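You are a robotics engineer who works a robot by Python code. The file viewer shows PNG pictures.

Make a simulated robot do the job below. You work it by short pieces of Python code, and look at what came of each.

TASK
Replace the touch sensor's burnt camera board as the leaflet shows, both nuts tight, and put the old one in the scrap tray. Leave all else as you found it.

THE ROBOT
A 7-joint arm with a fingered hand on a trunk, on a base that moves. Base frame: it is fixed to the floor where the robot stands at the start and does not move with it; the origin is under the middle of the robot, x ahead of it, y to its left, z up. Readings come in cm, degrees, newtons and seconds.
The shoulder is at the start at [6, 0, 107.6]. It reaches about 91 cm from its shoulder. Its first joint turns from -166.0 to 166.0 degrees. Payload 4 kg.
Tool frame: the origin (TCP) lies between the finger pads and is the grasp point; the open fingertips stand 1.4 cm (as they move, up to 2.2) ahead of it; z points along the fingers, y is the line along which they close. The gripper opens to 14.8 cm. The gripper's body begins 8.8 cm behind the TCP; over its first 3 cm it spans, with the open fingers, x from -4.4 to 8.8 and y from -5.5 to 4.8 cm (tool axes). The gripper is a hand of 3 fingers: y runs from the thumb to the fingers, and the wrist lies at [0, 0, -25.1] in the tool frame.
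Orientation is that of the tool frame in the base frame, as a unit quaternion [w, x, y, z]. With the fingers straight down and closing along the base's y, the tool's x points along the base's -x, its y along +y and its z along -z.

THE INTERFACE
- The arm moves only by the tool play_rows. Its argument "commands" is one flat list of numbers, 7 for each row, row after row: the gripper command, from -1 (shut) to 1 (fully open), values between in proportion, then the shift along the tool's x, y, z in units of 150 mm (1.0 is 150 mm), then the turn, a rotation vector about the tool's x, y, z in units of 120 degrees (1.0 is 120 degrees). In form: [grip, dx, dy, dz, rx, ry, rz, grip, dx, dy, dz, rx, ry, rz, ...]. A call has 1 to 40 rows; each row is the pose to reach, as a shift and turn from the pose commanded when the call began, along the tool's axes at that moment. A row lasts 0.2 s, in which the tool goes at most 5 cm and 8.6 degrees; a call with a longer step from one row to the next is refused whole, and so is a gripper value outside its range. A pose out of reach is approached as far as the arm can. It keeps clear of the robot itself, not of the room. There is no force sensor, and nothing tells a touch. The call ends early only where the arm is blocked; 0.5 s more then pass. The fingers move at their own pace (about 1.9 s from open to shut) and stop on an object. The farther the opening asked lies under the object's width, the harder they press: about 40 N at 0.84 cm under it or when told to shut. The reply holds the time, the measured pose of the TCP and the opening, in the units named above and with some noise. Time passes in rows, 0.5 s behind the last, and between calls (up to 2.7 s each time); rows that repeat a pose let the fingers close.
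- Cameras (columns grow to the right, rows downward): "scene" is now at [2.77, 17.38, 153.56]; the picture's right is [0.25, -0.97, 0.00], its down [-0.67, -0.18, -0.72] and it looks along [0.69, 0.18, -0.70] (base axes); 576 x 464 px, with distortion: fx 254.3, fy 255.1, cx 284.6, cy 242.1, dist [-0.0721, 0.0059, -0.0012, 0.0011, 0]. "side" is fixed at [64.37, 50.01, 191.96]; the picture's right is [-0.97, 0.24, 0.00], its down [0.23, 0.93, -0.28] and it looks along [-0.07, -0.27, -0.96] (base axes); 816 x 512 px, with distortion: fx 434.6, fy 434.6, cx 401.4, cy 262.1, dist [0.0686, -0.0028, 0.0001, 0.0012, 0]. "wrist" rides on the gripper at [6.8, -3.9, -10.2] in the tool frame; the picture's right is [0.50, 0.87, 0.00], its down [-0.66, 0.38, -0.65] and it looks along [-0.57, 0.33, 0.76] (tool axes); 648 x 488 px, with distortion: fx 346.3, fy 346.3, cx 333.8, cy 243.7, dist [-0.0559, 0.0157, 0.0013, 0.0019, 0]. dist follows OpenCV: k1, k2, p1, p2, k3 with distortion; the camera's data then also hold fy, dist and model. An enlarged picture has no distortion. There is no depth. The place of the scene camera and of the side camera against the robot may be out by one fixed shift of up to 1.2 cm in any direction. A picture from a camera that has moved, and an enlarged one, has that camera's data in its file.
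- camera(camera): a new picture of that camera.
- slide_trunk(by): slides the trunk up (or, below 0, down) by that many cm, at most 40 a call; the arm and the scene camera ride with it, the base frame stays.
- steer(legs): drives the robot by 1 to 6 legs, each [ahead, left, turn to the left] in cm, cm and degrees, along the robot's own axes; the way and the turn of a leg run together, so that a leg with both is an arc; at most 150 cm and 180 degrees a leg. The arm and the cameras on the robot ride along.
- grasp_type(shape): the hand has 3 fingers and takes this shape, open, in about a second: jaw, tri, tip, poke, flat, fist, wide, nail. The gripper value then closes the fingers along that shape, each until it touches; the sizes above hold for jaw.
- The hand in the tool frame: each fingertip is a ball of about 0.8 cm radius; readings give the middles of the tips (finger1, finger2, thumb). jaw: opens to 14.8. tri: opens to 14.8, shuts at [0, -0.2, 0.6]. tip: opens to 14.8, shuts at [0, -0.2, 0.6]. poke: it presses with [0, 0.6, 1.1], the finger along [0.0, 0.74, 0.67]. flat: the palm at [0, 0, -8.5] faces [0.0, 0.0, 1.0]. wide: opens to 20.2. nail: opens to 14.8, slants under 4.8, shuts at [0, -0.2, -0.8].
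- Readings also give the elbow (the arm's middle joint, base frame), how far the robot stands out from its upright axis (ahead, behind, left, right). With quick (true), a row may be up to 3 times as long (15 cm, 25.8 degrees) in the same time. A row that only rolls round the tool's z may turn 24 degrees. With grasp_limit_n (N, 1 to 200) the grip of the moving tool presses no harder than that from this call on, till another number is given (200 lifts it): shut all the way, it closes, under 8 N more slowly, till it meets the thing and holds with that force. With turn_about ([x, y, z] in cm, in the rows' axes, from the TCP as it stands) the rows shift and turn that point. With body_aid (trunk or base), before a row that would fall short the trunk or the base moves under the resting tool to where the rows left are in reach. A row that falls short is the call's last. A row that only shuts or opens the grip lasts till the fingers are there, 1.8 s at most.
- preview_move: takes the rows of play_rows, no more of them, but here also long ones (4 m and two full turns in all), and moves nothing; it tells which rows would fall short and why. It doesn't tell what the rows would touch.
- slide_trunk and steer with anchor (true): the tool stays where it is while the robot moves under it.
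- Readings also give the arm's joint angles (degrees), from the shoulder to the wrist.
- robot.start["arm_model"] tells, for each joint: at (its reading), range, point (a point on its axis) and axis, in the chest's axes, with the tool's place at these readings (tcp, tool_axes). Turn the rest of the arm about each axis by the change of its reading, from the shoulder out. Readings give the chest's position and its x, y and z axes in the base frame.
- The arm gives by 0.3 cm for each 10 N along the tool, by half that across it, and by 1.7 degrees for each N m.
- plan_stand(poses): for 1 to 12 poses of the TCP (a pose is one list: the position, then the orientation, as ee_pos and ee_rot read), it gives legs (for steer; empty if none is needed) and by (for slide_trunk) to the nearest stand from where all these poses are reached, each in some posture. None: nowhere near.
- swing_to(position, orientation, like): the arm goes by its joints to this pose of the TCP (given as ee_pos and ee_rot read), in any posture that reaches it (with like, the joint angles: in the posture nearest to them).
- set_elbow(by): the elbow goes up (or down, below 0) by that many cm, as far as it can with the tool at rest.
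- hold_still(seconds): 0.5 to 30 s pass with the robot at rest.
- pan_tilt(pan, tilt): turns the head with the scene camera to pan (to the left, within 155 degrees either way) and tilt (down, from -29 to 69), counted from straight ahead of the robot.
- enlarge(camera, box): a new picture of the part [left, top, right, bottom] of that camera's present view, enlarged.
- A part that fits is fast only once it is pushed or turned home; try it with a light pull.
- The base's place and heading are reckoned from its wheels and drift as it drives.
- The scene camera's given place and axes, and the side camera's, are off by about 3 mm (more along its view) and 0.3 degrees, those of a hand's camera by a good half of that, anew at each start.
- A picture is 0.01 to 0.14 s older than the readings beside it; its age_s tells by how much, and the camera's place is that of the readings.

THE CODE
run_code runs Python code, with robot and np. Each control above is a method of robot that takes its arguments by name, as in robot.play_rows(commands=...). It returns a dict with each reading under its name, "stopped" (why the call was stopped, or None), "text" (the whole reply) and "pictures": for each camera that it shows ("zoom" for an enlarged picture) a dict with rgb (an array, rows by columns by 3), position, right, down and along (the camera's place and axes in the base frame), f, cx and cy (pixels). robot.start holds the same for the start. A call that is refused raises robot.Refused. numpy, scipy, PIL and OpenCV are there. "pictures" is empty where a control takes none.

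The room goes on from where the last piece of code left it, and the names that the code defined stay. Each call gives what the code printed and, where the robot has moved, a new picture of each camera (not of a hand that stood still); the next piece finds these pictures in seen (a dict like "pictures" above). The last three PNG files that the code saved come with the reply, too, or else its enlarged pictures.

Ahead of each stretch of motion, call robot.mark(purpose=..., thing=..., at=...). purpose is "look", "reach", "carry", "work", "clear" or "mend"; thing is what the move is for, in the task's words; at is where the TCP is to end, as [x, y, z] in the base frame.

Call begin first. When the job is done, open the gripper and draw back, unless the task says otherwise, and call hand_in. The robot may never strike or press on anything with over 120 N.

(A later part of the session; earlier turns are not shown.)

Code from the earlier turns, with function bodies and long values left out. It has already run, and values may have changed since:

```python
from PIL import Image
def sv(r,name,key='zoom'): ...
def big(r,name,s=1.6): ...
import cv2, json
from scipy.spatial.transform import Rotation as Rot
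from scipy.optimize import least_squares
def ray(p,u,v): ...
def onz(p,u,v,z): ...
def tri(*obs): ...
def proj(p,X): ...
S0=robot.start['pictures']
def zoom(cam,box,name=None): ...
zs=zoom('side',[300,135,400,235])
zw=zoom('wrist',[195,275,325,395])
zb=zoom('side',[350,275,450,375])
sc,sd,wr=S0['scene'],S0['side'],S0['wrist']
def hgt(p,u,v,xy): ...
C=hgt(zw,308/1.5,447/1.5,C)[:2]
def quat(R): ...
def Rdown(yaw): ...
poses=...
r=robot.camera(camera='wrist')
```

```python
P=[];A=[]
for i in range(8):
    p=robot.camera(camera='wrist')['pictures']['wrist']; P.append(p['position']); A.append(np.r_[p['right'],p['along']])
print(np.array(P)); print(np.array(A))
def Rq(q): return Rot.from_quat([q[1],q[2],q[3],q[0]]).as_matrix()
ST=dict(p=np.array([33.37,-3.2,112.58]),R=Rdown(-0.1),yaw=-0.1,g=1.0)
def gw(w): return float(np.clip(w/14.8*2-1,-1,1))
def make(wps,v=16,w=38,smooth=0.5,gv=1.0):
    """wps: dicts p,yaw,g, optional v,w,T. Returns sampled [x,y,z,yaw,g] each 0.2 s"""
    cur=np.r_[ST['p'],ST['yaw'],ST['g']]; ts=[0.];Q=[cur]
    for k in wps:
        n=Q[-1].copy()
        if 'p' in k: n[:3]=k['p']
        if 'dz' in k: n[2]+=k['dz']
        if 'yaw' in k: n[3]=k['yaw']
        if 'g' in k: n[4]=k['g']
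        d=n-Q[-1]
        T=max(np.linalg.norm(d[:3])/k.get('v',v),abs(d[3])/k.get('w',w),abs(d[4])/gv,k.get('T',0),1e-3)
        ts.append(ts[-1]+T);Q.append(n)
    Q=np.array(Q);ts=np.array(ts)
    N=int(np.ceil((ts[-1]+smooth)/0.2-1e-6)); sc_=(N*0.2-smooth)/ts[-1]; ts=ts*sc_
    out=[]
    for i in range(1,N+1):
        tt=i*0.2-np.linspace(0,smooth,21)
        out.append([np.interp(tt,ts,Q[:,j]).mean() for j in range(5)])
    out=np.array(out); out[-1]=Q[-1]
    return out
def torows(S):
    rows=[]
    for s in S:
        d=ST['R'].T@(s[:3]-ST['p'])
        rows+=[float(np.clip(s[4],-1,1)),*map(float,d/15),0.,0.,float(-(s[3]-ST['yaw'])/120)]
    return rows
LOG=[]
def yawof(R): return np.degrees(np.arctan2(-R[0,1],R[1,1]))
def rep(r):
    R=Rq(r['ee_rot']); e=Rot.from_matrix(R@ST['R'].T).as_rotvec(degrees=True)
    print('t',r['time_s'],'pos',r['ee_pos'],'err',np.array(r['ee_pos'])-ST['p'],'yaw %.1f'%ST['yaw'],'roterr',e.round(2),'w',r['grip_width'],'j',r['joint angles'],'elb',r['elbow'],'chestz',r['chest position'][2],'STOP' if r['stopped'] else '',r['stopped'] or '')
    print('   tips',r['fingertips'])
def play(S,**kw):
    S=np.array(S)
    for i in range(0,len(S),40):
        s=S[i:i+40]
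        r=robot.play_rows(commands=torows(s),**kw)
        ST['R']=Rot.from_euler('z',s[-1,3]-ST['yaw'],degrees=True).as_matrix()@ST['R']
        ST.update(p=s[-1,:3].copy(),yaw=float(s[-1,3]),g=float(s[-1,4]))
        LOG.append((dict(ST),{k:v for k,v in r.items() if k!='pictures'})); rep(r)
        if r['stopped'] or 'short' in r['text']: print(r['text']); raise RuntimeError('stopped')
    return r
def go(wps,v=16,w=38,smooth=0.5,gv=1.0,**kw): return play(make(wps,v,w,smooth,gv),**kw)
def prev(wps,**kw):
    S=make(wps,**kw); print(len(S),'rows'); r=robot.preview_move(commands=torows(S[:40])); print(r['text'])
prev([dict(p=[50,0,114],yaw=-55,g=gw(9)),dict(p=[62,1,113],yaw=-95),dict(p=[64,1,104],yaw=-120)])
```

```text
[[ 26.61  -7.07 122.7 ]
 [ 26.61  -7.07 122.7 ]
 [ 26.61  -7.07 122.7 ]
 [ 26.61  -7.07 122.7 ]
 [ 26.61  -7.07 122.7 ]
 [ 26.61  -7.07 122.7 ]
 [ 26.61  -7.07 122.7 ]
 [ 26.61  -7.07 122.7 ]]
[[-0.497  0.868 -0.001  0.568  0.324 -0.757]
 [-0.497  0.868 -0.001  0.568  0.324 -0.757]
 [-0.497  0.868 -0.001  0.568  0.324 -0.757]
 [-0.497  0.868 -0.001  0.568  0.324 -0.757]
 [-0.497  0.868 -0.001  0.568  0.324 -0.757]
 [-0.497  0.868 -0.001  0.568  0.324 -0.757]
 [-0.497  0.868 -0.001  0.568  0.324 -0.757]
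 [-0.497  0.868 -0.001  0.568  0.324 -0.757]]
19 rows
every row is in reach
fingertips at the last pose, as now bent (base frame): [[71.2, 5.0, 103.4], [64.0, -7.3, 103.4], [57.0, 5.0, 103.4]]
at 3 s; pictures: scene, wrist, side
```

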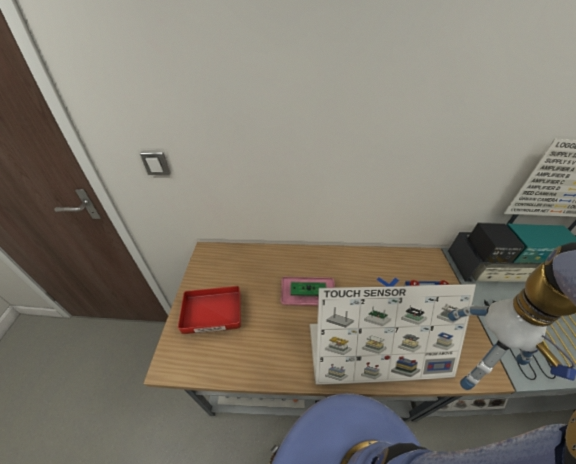

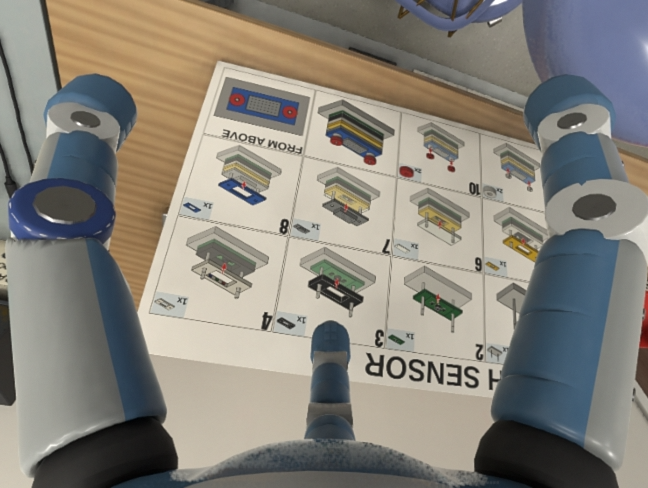

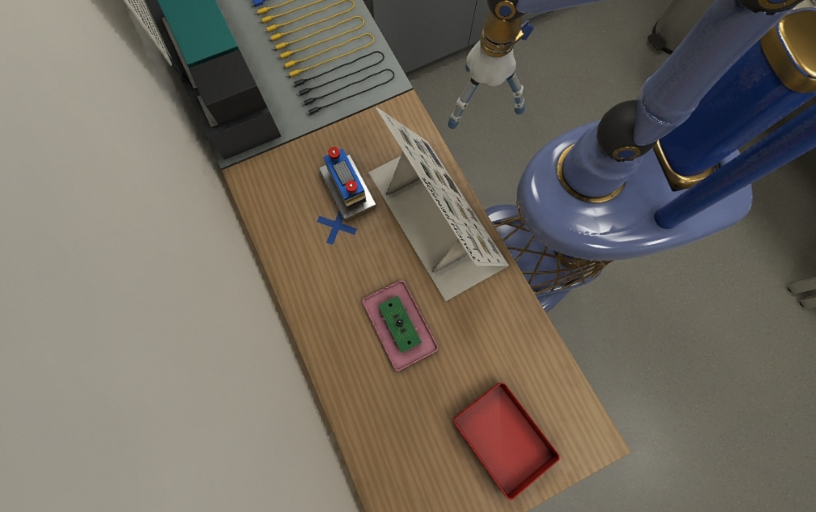

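```python
ref_side=zoom('side',[280,140,416,225])
r=go([dict(p=[50,-1,114],yaw=-55,g=gw(9)),dict(p=[62.5,-1.5,113],yaw=-95,g=gw(7.5)),dict(p=[65,-3,103],yaw=-130)])
V={}
def snap(name):
    V[name]=dict(full=robot.camera(camera='wrist')['pictures']['wrist'],st=dict(ST),rd=LOG[-1][1]); return V[name]['full']
p=snap('v1'); print({k:v for k,v in p.items() if k!='rgb'})
print(proj(p,[[67.3,-10,93.5],[65,0,93.5]]))
Image.fromarray(p['rgb']).save('a.png')
```

```text
t 7.9 pos [65.11, -3.11, 103.05] err [ 0.11 -0.11  0.05] yaw -130.0 roterr [-0.04  0.36 -0.1 ] w 7.59 j [8.1, 47.9, -13.9, 61.6, 10.7, 71.9, 19.0] elb [35.21, 7.96, 134.76] chestz 115.02  
   tips [[4.03, 2.28, 0.55], [-4.06, 2.27, 0.56], [-0.01, -4.61, 0.61]]
{'position': array([ 66.47,   4.7 , 113.12]), 'right': array([ 0.985, -0.176, -0.005]), 'down': array([-0.13 , -0.746,  0.653]), 'along': array([-0.118, -0.643, -0.757]), 'f': 346.3, 'cx': 333.8, 'cy': 243.7, 'fy': 346.3, 'dist': array([-0.056,  0.016,  0.001,  0.002,  0.   ]), 'model': 'radial', 'age_s': 0.045}
[[383.819 215.619]
 [324.103  71.315]]
at 8 s; pictures: scene, wrist, side, a.png
```

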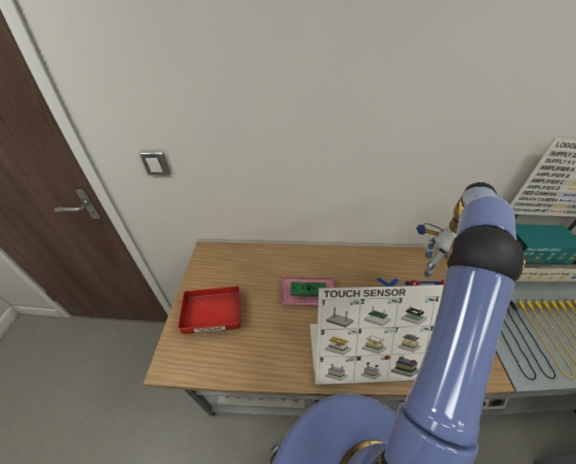

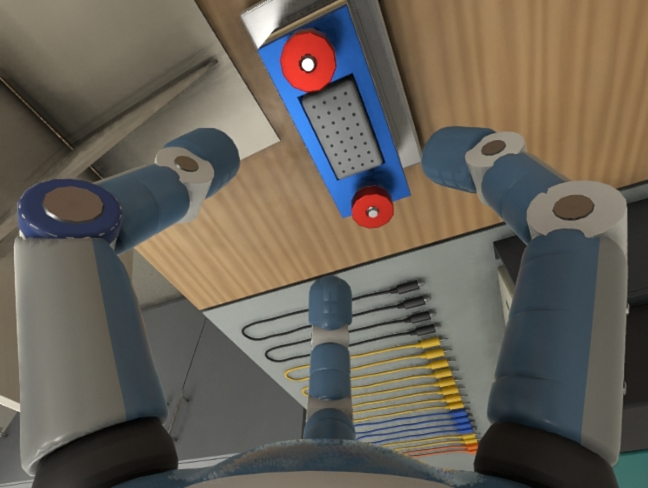

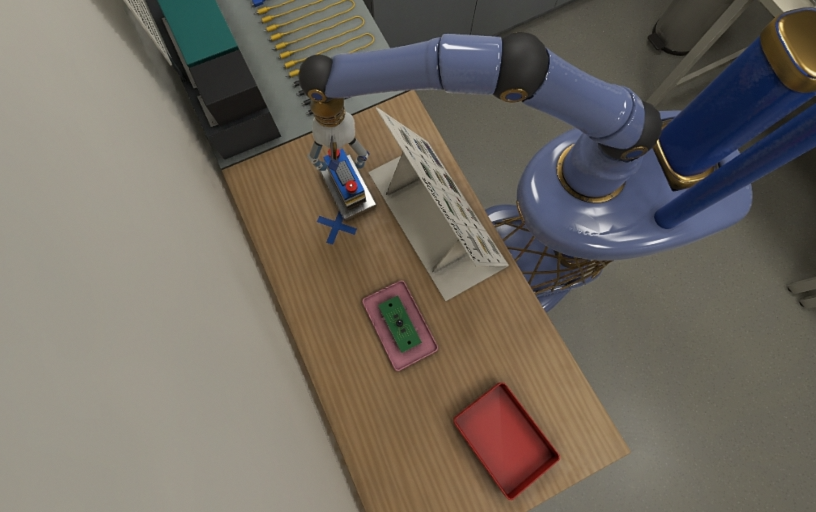

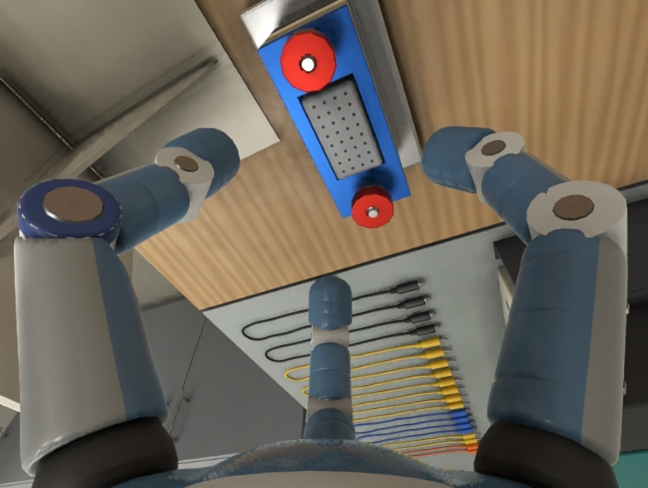

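```python
def zat(cam,X,half,name=None,full=None):
    p=full or robot.camera(camera=cam)['pictures'][cam]
    u,v=proj(p,X)[0]; H,W=p['rgb'].shape[:2]; hw=half; hh=half*H/W
    u=np.clip(u,hw,W-hw); v=np.clip(v,hh,H-hh)
    return zoom(cam,[u-hw,v-hh,u+hw,v+hh],name)
V['v1']['zR']=zoom('wrist',[310,150,430,240],'a.png')
V['v1']['zL']=zoom('wrist',[240,5,375,105],'b.png')
V['v1']['zG']=zoom('wrist',[265,70,420,186],'c.png')
```

```text
at 8 s; pictures: a.png, b.png, c.png
```

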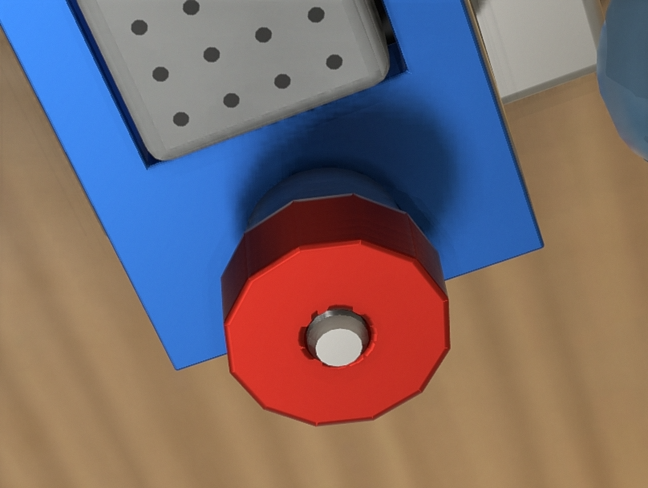

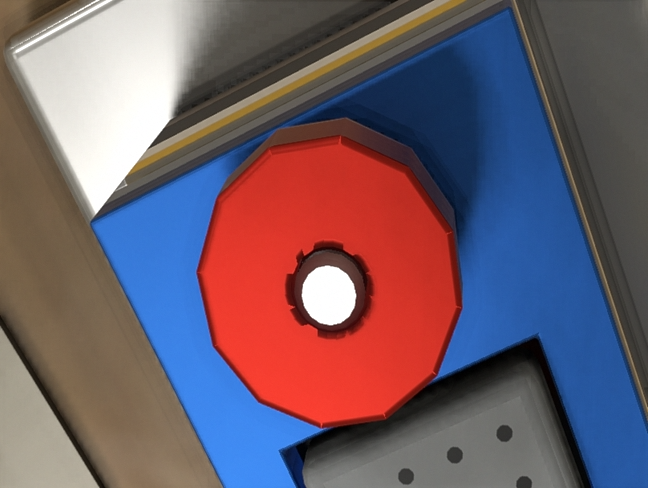

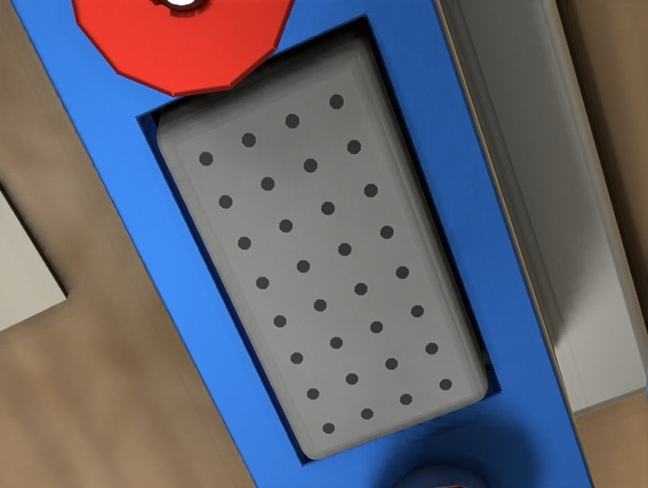

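```python
a=V['v1']
print(onz(a['zR'],338.5,347.5,93.5),onz(a['zL'],329,295,93.5))
print(tri((a['zR'],338.5,347.5),(zs,325,86)),tri((a['zL'],329,295),(zs,413,257)))
r=go([dict(p=[66.3,-9.3,99],yaw=-205,g=gw(6))])
p=snap('v2')
V['v2']['zR']=zat('wrist',[66.6,-9.8,93.5],75,'a.png')
V['v2']['zL']=zat('wrist',[64.3,0.3,93.5],75,'b.png')
V['v2']['zG']=zat('wrist',[65.5,-4.7,91],110,'c.png')
```

```text
[66.567 -9.732 93.5  ] [64.233  0.473 93.5  ]
(array([ 67.023, -11.277,  91.598]), [0.46, 0.46]) (array([64.802,  1.178, 96.241]), [0.28, 0.28])
t 10.8 pos [66.26, -9.44, 98.93] err [-0.04 -0.14 -0.07] yaw -205.0 roterr [-0.09  0.14 -0.18] w 5.88 j [9.6, 59.2, -26.8, 50.3, 23.5, 75.0, 84.3] elb [38.31, 5.64, 129.33] chestz 115.02  
   tips [[3.33, 1.9, 0.6], [-3.22, 1.84, 0.61], [-0.04, -3.83, 0.62]]
at 11 s; pictures: scene, wrist, side, a.png, b.png, c.png
```

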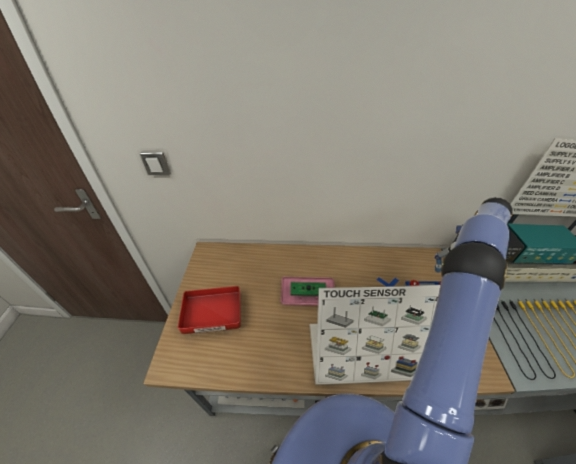

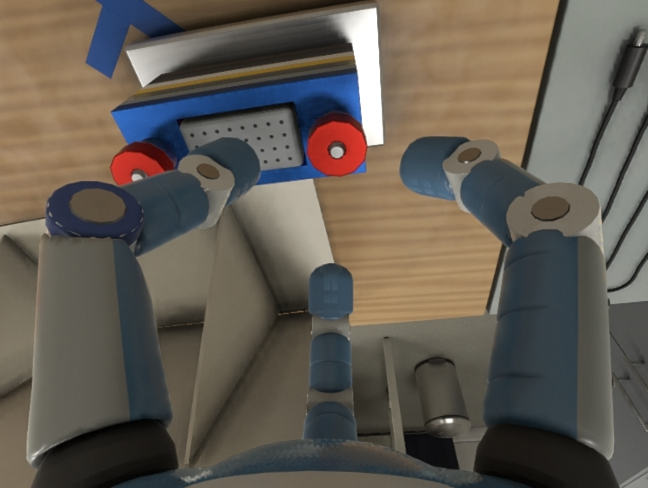

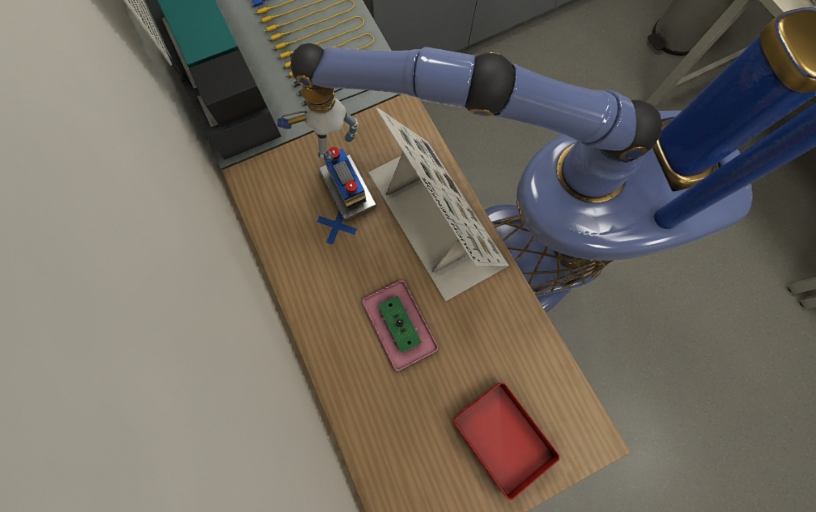

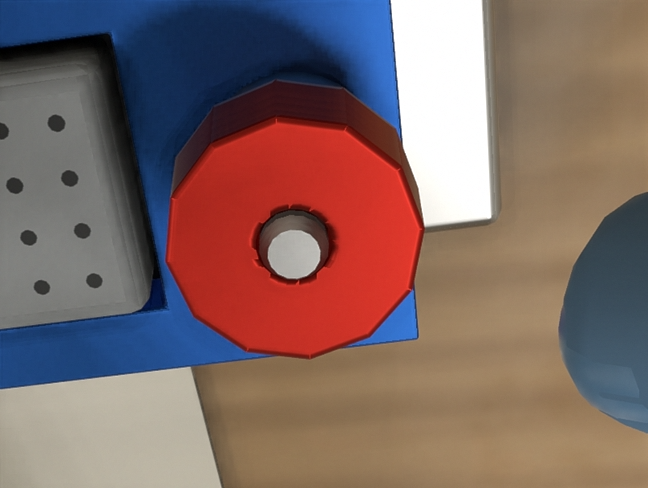

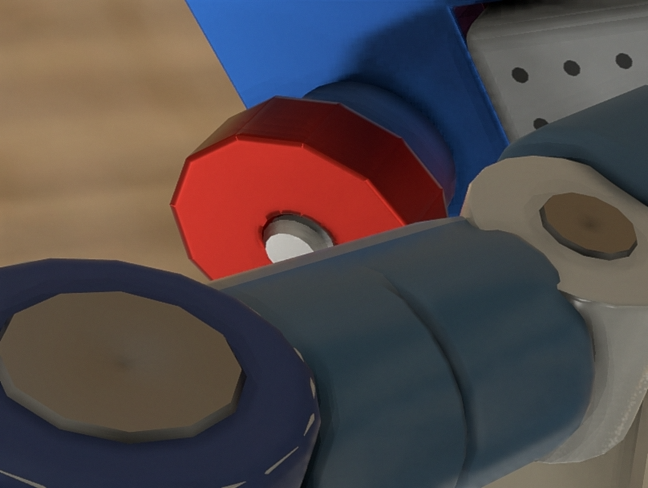

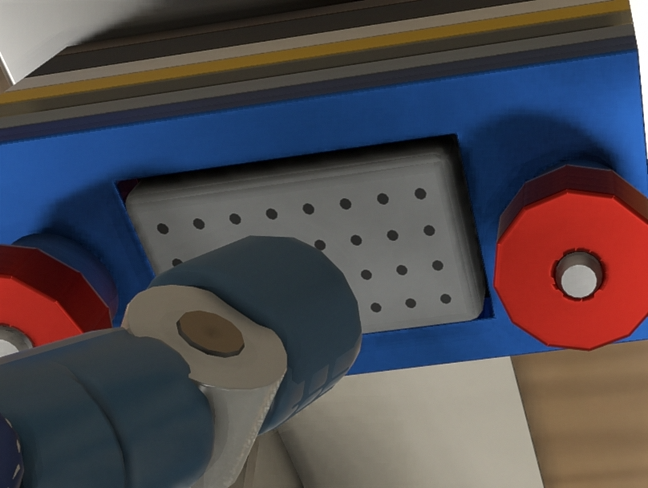

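```python
b=V['v2']
V['v2']['zB']=zoom('wrist',[90,0,400,200],'a.png')
V['v2']['zF']=zoom('wrist',[170,105,500,350],'b.png')
print('studR',tri((a['zR'],338.5,347.5),(b['zR'],294,254)))
print('studL',tri((a['zL'],329,295),(b['zL'],290,250)))
print('blue near-right corner',tri((a['zR'],176,370),(b['zR'],417,338)))
print('dot',tri((a['zR'],181,119),(b['zR'],94,281)),tri((a['zR'],334,62),(b['zR'],56,123)),tri((a['zG'],336,101),(b['zG'],162,228)))
print('win',tri((a['zR'],147,167),(b['zR'],166,308)),tri((a['zR'],407,71),(b['zR'],111,33)))
print('base corner',tri((a['zG'],650,388),(b['full'],378,5)))
```

```text
studR (array([66.592, -9.488, 93.792]), [0.04, 0.04])
studL (array([64.354,  0.598, 93.816]), [0.1, 0.1])
blue near-right corner (array([ 64.207, -11.424,  91.161]), [0.03, 0.03])
dot (array([64.982, -7.041, 91.732]), [0.04, 0.04]) (array([67.016, -6.586, 91.714]), [0.05, 0.05]) (array([65.95 , -1.827, 91.73 ]), [0.07, 0.07])
win (array([64.381, -7.966, 91.201]), [0.04, 0.04]) (array([67.943, -7.187, 91.14 ]), [0.04, 0.04])
base corner (array([ 71.771, -11.64 ,  83.821]), [0.07, 0.07])
at 11 s; pictures: a.png, b.png
```

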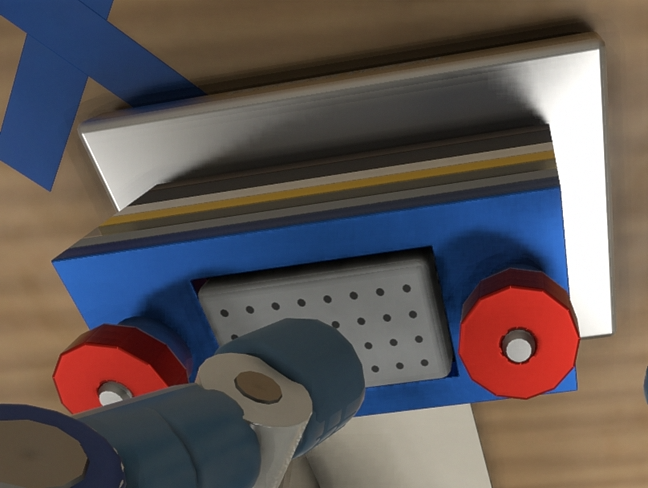

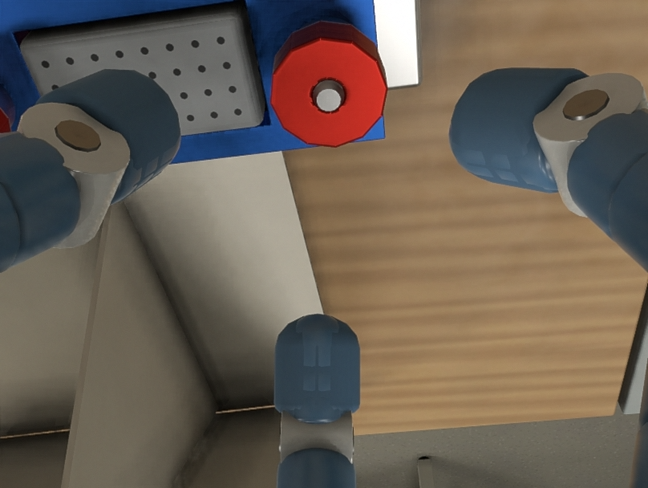

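```python
def fitnut(p,pts,z):
    Q=np.array([onz(p,u,v,z) for u,v in pts]); 
    s=least_squares(lambda x:np.linalg.norm(Q[:,:2]-x[:2],axis=1)-x[2],[*Q.mean(0)[:2],1.5]); return s.x,Q
n1=[(361,242),(415,261),(446,299),(448,347),(420,391),(374,417),(317,423),(265,407),(232,370),(227,321),(253,276),(302,247)]
n2=[(276,119),(346,127),(399,169),(421,229),(410,289),(311,356),(247,349),(194,315),(167,260),(171,198),(210,145)]
for z in (93.2,93.3,93.4,93.5,93.6):
    print(z,fitnut(a['zR'],n1,z)[0],fitnut(b['zR'],n2,z)[0])
x,Q=fitnut(a['zR'],n1,93.4); print('nut bottom',hgt(a['zR'],354,194,Q[0,:2]),hgt(a['zR'],297,200,Q[-1,:2]))
r=go([dict(p=[66.62,-9.42,96.5],yaw=-255,g=gw(4.8)),dict(p=[66.62,-9.42,93.65],yaw=-275,v=6)])
p=snap('v3')
V['v3']['zR']=zat('wrist',[66.6,-9.5,93.5],100,'a.png')
V['v3']['zG']=zat('wrist',[65.5,-4.7,91.7],100,'b.png')
zat('side',[67,-10,94],45,'c.png')
```

```text
93.2 [66.575 -9.764  1.475] [66.458 -9.476  1.501]
93.3 [66.574 -9.691  1.468] [66.506 -9.471  1.492]
93.4 [66.574 -9.619  1.461] [66.554 -9.466  1.482]
93.5 [66.573 -9.546  1.453] [66.603 -9.461  1.473]
93.6 [66.573 -9.473  1.446] [66.651 -9.456  1.464]
nut bottom [67.022 -8.238 92.265] [66.285 -8.185 92.289]
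t 13.4 pos [66.58, -9.52, 93.6] err [-0.04 -0.1  -0.05] yaw -275.0 roterr [ 0.33  0.15 -0.27] w 4.83 j [5.9, 65.5, -36.4, 51.9, 34.8, 71.6, 149.7] elb [39.88, 7.16, 126.18] chestz 115.02  
   tips [[2.8, 1.59, 0.58], [-2.75, 1.56, 0.61], [0.01, -3.16, 0.62]]
at 13 s; pictures: scene, wrist, side, a.png, b.png, c.png
```

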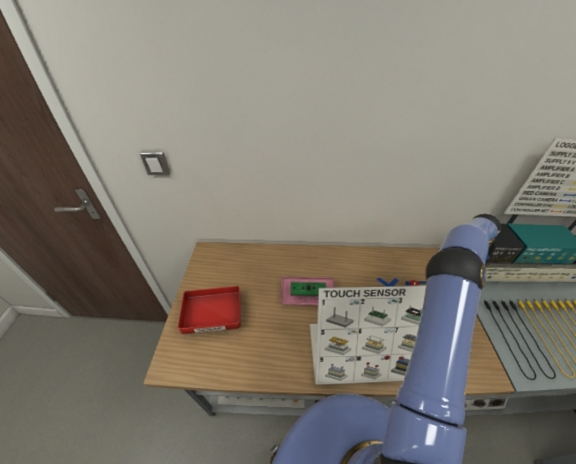

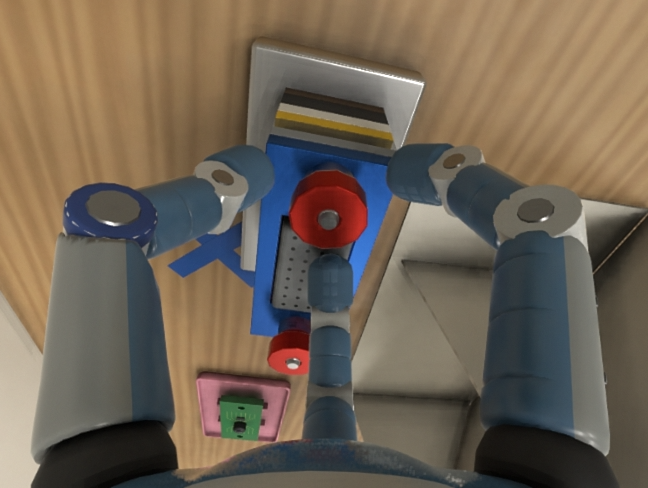

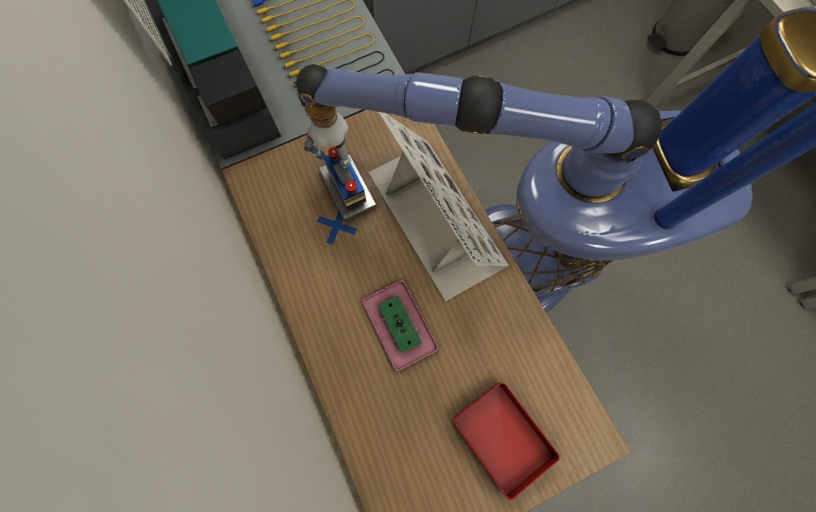

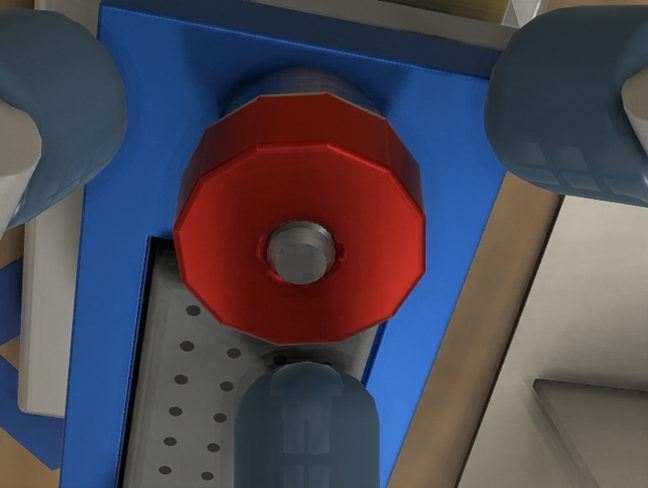

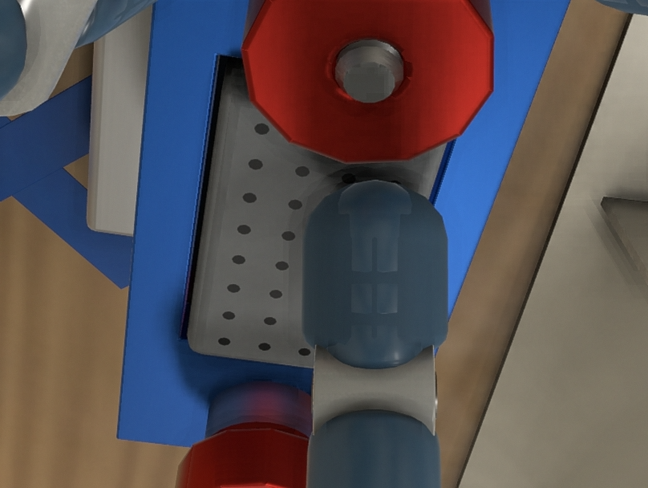

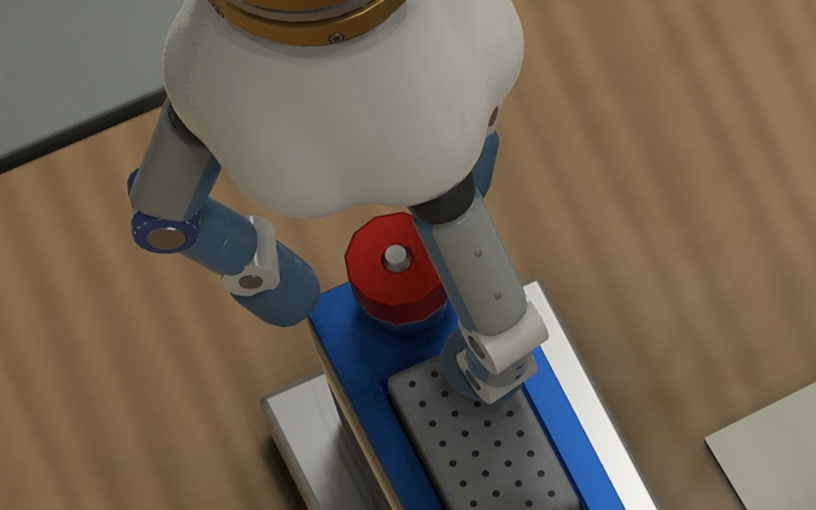

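```python
c=V['v3']
def blobs(p,thr=0.68,amin=40,amax=700):
    g=p['rgb'].astype(float).mean(2); bg=cv2.medianBlur(g.astype(np.uint8),41).astype(float)
    m=((g<bg*thr)&(bg>40)).astype(np.uint8); n,l,s,cen=cv2.connectedComponentsWithStats(m)
    return np.array([cen[i] for i in range(1,n) if amin<s[i,4]<amax and s[i,4]>0.62*s[i,2]*s[i,3] and 0.5<s[i,2]/s[i,3]<2])
# nominal camera in the tool frame
p0=S0['wrist']
def camR(p): return np.stack([p['right'],p['down'],p['along']],1)
for k in V:
    rd=V[k]['rd'];R=Rq(rd['ee_rot']);f=V[k]['full']
    print(k,R.T@(f['position']-np.array(rd['ee_pos'])),(R.T@camR(f)).ravel())
B=blobs(a['zG']); print(len(B)); G=np.array([onz(a['zG'],u,v,91.72) for u,v in B])
OBS=[] # (view, pic, name, u, v)
PT={}
for i,g in enumerate(G): PT['d%d'%i]=g
for k in V:
    for z in ('zG','zR'):
        p=V[k][z]; Bk=blobs(p); pr=proj(p,G)
        for uv in Bk:
            dd=np.linalg.norm(pr-uv,axis=1); i=dd.argmin()
            if dd[i]<14: OBS.append((k,p,'d%d'%i,*uv))
man=[('v1','zR','sR',338.5,347.5),('v2','zR','sR',294,254),('v3','zR','sR',301,262),('v1','zL','sL',329,295),
('v1','zR','bNR',176,370),('v2','zR','bNR',417,338),('v1','zR','bFR',544,245),('v2','zB','bFR',560,186),('v3','zR','bFR',101,7),
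('v1','zL','bFL',513,8),('v2','zB','bFL',52,260),('v3','zG','bFL',117,438),('v1','zR','wFR',407,71),('v2','zR','wFR',111,33),('v3','zR','wFR',147,236)]
c['zL']=zat('wrist',[64.35,0.6,93.8],54,'a.png'); c['zP']=zoom('wrist',[180,360,310,457],'b.png'); c['zB']=zoom('wrist',[225,25,445,190],'c.png')
print(len(OBS))
```

```text
v1 [  6.804  -4.034 -10.084] [ 0.5   -0.657 -0.564  0.866  0.378  0.327 -0.001 -0.652  0.758]
v2 [  6.815  -4.038 -10.26 ] [ 0.5   -0.654 -0.568  0.866  0.378  0.328  0.    -0.656  0.755]
v3 [  6.579  -3.914 -10.269] [ 0.498 -0.657 -0.566  0.867  0.376  0.327 -0.002 -0.653  0.757]
32
69
at 13 s; pictures: a.png, b.png, c.png
```

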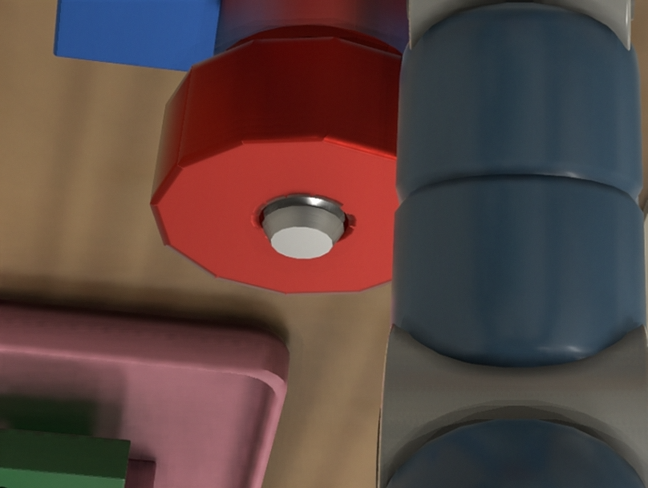

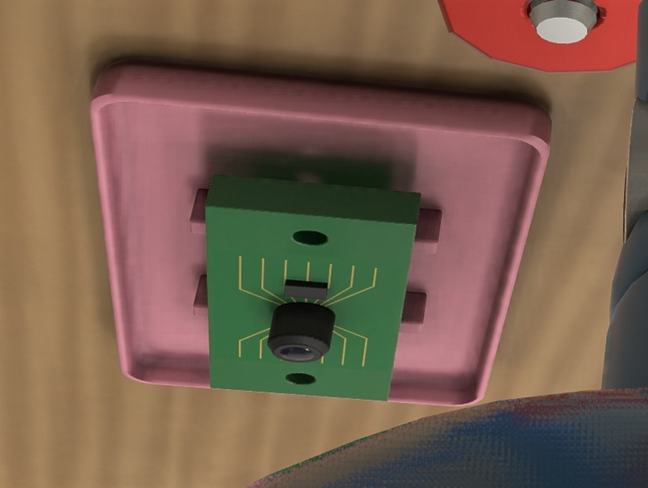

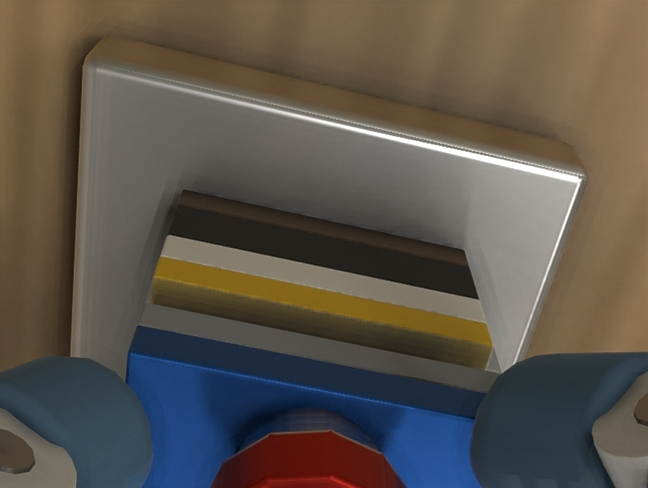

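```python
ca=np.radians(40.82); rad=np.array([np.cos(np.radians(30)),-0.5,0])
al=-rad*np.sin(ca)+np.array([0,0,np.cos(ca)]); ri=np.array([0.5,np.cos(np.radians(30)),0]); RC=np.stack([ri,np.cross(al,ri),al],1); TC=rad*7.8+[0,0,-10.2]
def toolpose(p):
    U,_,W=np.linalg.svd(camR(p)); R=U@W@RC.T
    return np.array(p['position'])-R@TC,R
for k in V:
    t,R=toolpose(V[k]['full']); print(k,t,t-V[k]['st']['p'],Rot.from_matrix(R@Rdown(V[k]['st']['yaw']).T).as_rotvec(degrees=True))
man+=[('v3','zL','sL',301.5,242),('v3','zL','bFL',54,56)]
for k,z,n,u,v in man: OBS.append((k,V[k][z],n,u,v))
CAL=np.zeros(6)
def fix(p,cal=None):
    cal=CAL if cal is None else cal
    U,_,W=np.linalg.svd(camR(p)); C=U@W; q=dict(p); q['position']=np.array(p['position'])+C@cal[:3]
    C=C@Rot.from_rotvec(cal[3:],degrees=True).as_matrix(); q['right'],q['down'],q['along']=C.T; return q
def BA(OBS,sig=0.015):
    names=sorted({o[2] for o in OBS if sum(1 for q in OBS if q[2]==o[2] and q[0]!=o[0])}); ob=[o for o in OBS if o[2] in names]
    views=sorted({o[0] for o in ob})
    X0=np.array([tri(*[(o[1],o[3],o[4]) for o in ob if o[2]==n])[0] for n in names])
    def res(x):
        cal=x[:6]; dv=x[6:6+6*len(views)].reshape(-1,6); X=x[6+6*len(views):].reshape(-1,3); out=[cal/0.17,(dv/np.array([sig]*3+[0.02]*3)).ravel()]
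        cache={}
        for k,p,n,u,v in ob:
            if id(p) not in cache: cache[id(p)]=fix(p,cal+dv[views.index(k)])
            out.append((proj(cache[id(p)],X[names.index(n)])[0]-[u,v])/(0.6 if n[0]=='d' else 1.5))
        return np.concatenate(out)
    s=least_squares(res,np.r_[np.zeros(6+6*len(views)),X0.ravel()],loss='soft_l1')
    cov=np.linalg.inv(s.jac.T@s.jac); print('cal',s.x[:6],'+-',np.sqrt(np.diag(cov))[:6],'rms',np.sqrt(np.mean(s.fun**2))); print(s.x[6:6+6*len(views)].reshape(-1,6))
    return s.x[:6],dict(zip(names,s.x[6+6*len(views):].reshape(-1,3)))
CAL,PT=BA(OBS)
for n in PT:
    if n[0]!='d': print(n,PT[n])
print('gel z',np.mean([PT[n][2] for n in PT if n[0]=='d']))
t,R=toolpose(c['full']); print('stud in tool',R.T@(PT['sR']-t))
```

```text
v1 [ 65.05   -2.967 102.918] [ 0.05   0.033 -0.082] [ 0.067  0.28  -0.116]
v2 [66.346 -9.339 99.011] [ 0.046 -0.039  0.011] [-0.074  0.292 -0.177]
v3 [66.611 -9.356 93.663] [-0.009  0.064  0.013] [ 0.246  0.216 -0.372]
cal [ 0.205 -0.078 -0.079 -0.654 -0.12  -0.267] +- [0.067 0.153 0.165 0.249 0.195 0.299] rms 0.7357485109981684
[[ 0.005  0.019 -0.002 -0.012 -0.002  0.01 ]
 [-0.036 -0.011  0.     0.005 -0.003 -0.017]
 [ 0.014 -0.003  0.001  0.004  0.004  0.002]]
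bFL [66.768  2.355 91.576]
bFR [ 69.647 -10.241  91.509]
bNR [ 64.324 -11.479  91.563]
sL [64.402  0.443 94.124]
sR [66.694 -9.581 94.071]
wFR [68.008 -7.272 91.51 ]
gel z 92.02701131317785
stud in tool [ 0.215 -0.102 -0.409]
at 13 s; pictures: none, as the robot has not moved
```

```python
for k,p,n,u,v in OBS:
    if n in PT:
        e=proj(fix(p),PT[n])[0]-[u,v]
        if np.linalg.norm(e)>1.0 or n[0]!='d': print(k,n,e.round(1))
print(repr(c['full']['right']),c['full']['right'].tolist(),c['zR']['f'],c['zR']['cx'],c['zR']['cy'])
```

```text
v1 d0 [0.7 1.4]
v1 d1 [0.9 1.2]
v1 d3 [0.6 1.4]
v1 d7 [0.5 1.4]
v1 d11 [0.5 1.5]
v1 d15 [0.5 1.4]
v1 d17 [0.4 1.4]
v1 d19 [0.4 1.5]
v1 d21 [0.3 1.5]
v1 d22 [0.4 1.4]
v1 d23 [0.1 1.6]
v1 d24 [0.3 1.3]
v1 d25 [0.2 1.5]
v1 d26 [0.3 1.3]
v1 d27 [0.1 1.5]
v1 d28 [0.3 1.4]
v1 d29 [0.4 1.4]
v1 d30 [0.3 1.4]
v1 d31 [0.3 1.4]
v1 d22 [0.4 2. ]
v1 d23 [0.1 2.4]
v1 d24 [0.5 2. ]
v1 d25 [0.3 2.1]
v1 d26 [0.4 2.1]
v1 d27 [0.3 2.1]
v1 d28 [0.2 2.1]
v1 d29 [0.2 2.1]
v1 d30 [0.2 2.1]
v1 d31 [0.3 2. ]
v2 d27 [-2.1 -0.7]
v2 d23 [-1.5 -0.8]
v2 d19 [-2.1 -0.6]
v2 d15 [-2.  -0.5]
v2 d11 [-2.  -0.5]
v2 d7 [-2.  -0.4]
v2 d3 [-1.9 -0.2]
v2 d0 [-1.9 -0. ]
v2 d29 [-2.  -0.7]
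v2 d25 [-2.  -0.6]
v2 d21 [-2.1 -0.6]
v2 d17 [-2.  -0.5]
v2 d1 [-1.7  1.7]
v2 d30 [-1.9 -0.6]
v2 d26 [-1.9 -0.6]
v2 d22 [-2.  -0.6]
v2 d31 [-1.9 -0.6]
v2 d28 [-2.  -0.7]
v2 d24 [-1.9 -0.5]
v2 d27 [-3.4 -1.2]
v2 d23 [-6.  -1.6]
v2 d29 [-3.3 -1.1]
v2 d25 [-3.3 -1.2]
v2 d30 [-3.2 -1.1]
v2 d26 [-3.1 -1. ]
v2 d31 [-3.1 -1.1]
v2 d28 [-3. -1.]
v1 sR [0.4 1.7]
v2 sR [-2.8 -2.6]
v3 sR [2.4 0.9]
v1 sL [0.5 2.1]
v1 bNR [0.4 1.5]
v2 bNR [-2.7 -0.8]
v1 bFR [-0.6  2.4]
v2 bFR [-3.5 -0.7]
v3 bFR [ 0.7 -0.8]
v1 bFL [0.6 2.3]
v2 bFL [-4.   1.6]
v3 bFL [ 0.5 -0.2]
v1 wFR [1.  2.8]
v2 wFR [-5.2 -1.7]
v3 wFR [ 4.  -0.6]
v3 sL [ 1.6 -0.6]
v3 bFL [ 1.5 -1.2]
array([-0.909, -0.417,  0.002]) [-0.909, -0.4167, 0.0016] 1107.8 317.4 329.0
at 13 s; pictures: none, as the robot has not moved
```

```python
CAL=np.array([0.13,0,0,0,0,0.])
def hold(g,n=1,**kw): return play([np.r_[ST['p'],ST['yaw'],g]]*n,**kw)
def circ(r,rad=None):
    T=np.array(r['fingertips'])[:,:2]; s=least_squares(lambda x:np.linalg.norm(T-x[:2],axis=1)-x[2],[0,0,2.3]); return s.x
r=hold(-1,grasp_limit_n=15); print(circ(r))
p=snap('v4'); print(toolpose(p)[0])
V['v4']['zR']=zat('wrist',[66.6,-9.5,93.5],100,'a.png')
zat('side',[67,-10,94],45,'c.png')
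for rows in ([[-1,0,0,-0.002,0,0,-22/120],[-1,0,0,-0.004,0,0,-44/120]],):
    print(robot.preview_move(commands=sum(rows,[]))['text'])
```

```text
t 14.9 pos [66.57, -9.48, 93.62] err [-0.05 -0.06 -0.03] yaw -275.0 roterr [ 0.25  0.23 -0.27] w 2.6 j [5.8, 65.4, -36.4, 51.9, 34.8, 71.6, 149.5] elb [39.88, 7.16, 126.18] chestz 115.02  
   tips [[1.92, 1.13, 0.71], [-1.51, 0.87, 0.7], [0.02, -2.22, 0.62]]
[ 0.293 -0.161  2.077]
[66.584 -9.266 93.688]
every row is in reach
fingertips at the last pose, as now bent (base frame): [[67.0, -11.7, 93.1], [65.0, -8.9, 93.0], [68.4, -8.1, 93.1]]
at 15 s; pictures: scene, wrist, side, a.png, c.png
```

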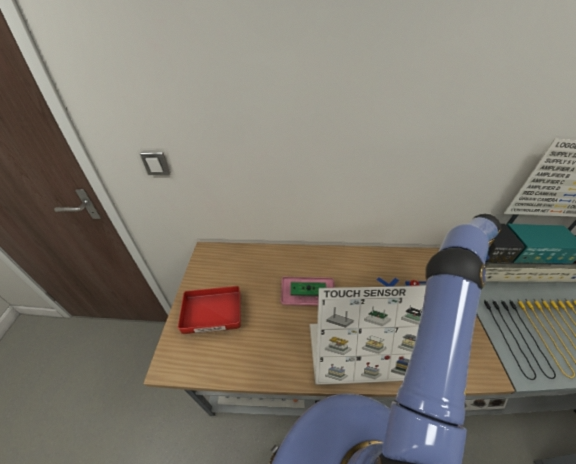

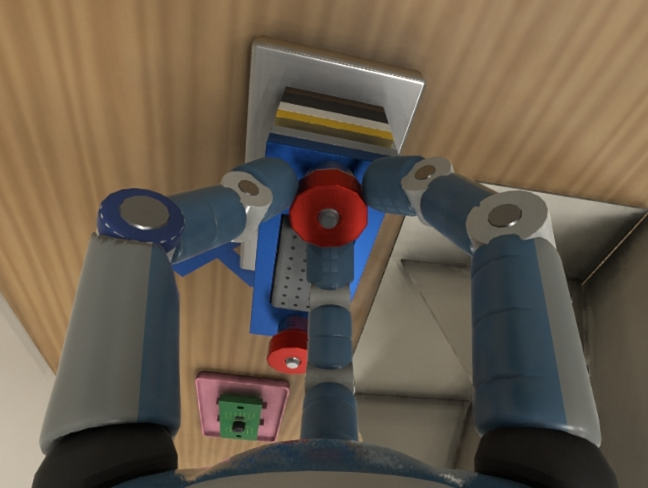

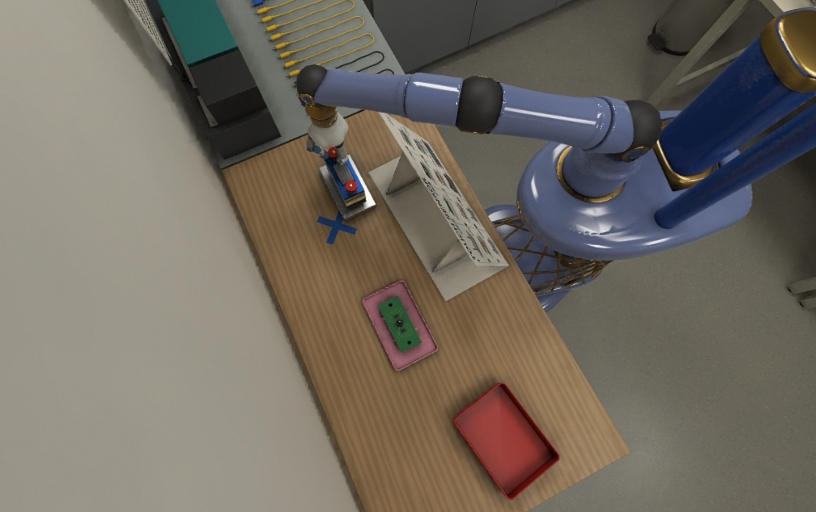

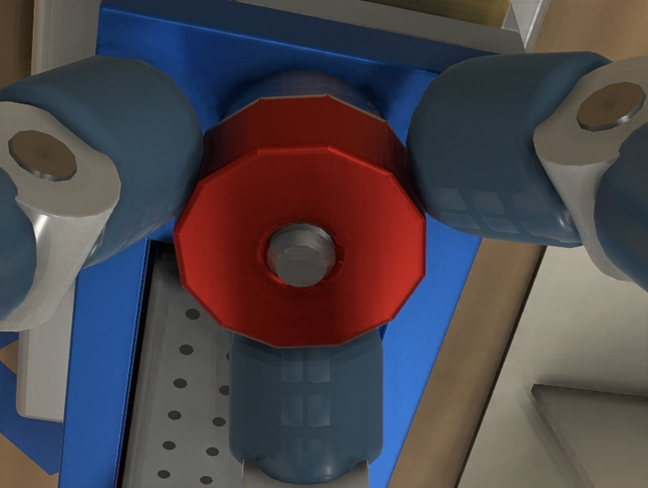

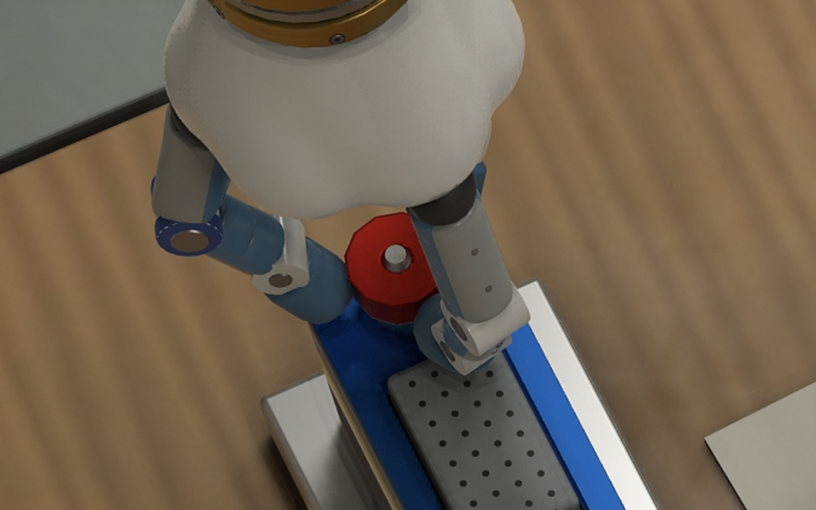

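```python
def screw(dyaw,off=(0,0),pitch=0.4,w=40,smooth=0.4,extra=0.,g=None,**kw):
    """turn about the axis through tool point off; the hand follows the pitch"""
    off=np.array([off[0],off[1],0.]); y0=ST['yaw']; p0=ST['p'].copy(); ctr=p0+Rdown(y0)@off
    S=make([dict(yaw=y0+dyaw,w=w)],smooth=smooth)
    for s in S:
        s[:3]=ctr-Rdown(s[3])@off; s[2]=p0[2]+(s[3]-y0)/360*pitch+extra*(s[3]-y0)/dyaw
        if g is not None: s[4]=g
    return play(S,**kw)
robot.mark(purpose='work',thing='right nut: unscrew',at=[66.7,-9.7,94.0])
offR=(0.27,-0.15)
r=screw(60,offR,w=35); print(circ(r))
p=snap('v5'); print(toolpose(p)[0])
V['v5']['zR']=zat('wrist',[66.7,-9.6,93.8],100,'a.png')
V['v5']['zG']=zat('wrist',[65.5,-4.7,91.9],100,'b.png')
q=zoom('side',[280,140,416,225]); Image.fromarray(np.vstack([ref_side['rgb'],q['rgb']])).save('c.png')
```

```text
t 18.4 pos [66.63, -9.78, 93.67] err [ 0.191 -0.11  -0.047] yaw -215.0 roterr [-0.07  0.14 -0.17] w 2.61 j [9.8, 63.1, -26.0, 52.3, 24.6, 69.2, 93.4] elb [39.01, 5.82, 127.11] chestz 114.82  
   tips [[1.64, 0.92, 0.62], [-1.45, 0.79, 0.51], [0.01, -2.17, 0.48]]
[ 0.142 -0.265  1.91 ]
[66.484 -9.704 93.604]
at 18 s; pictures: scene, wrist, side, a.png, b.png, c.png
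```

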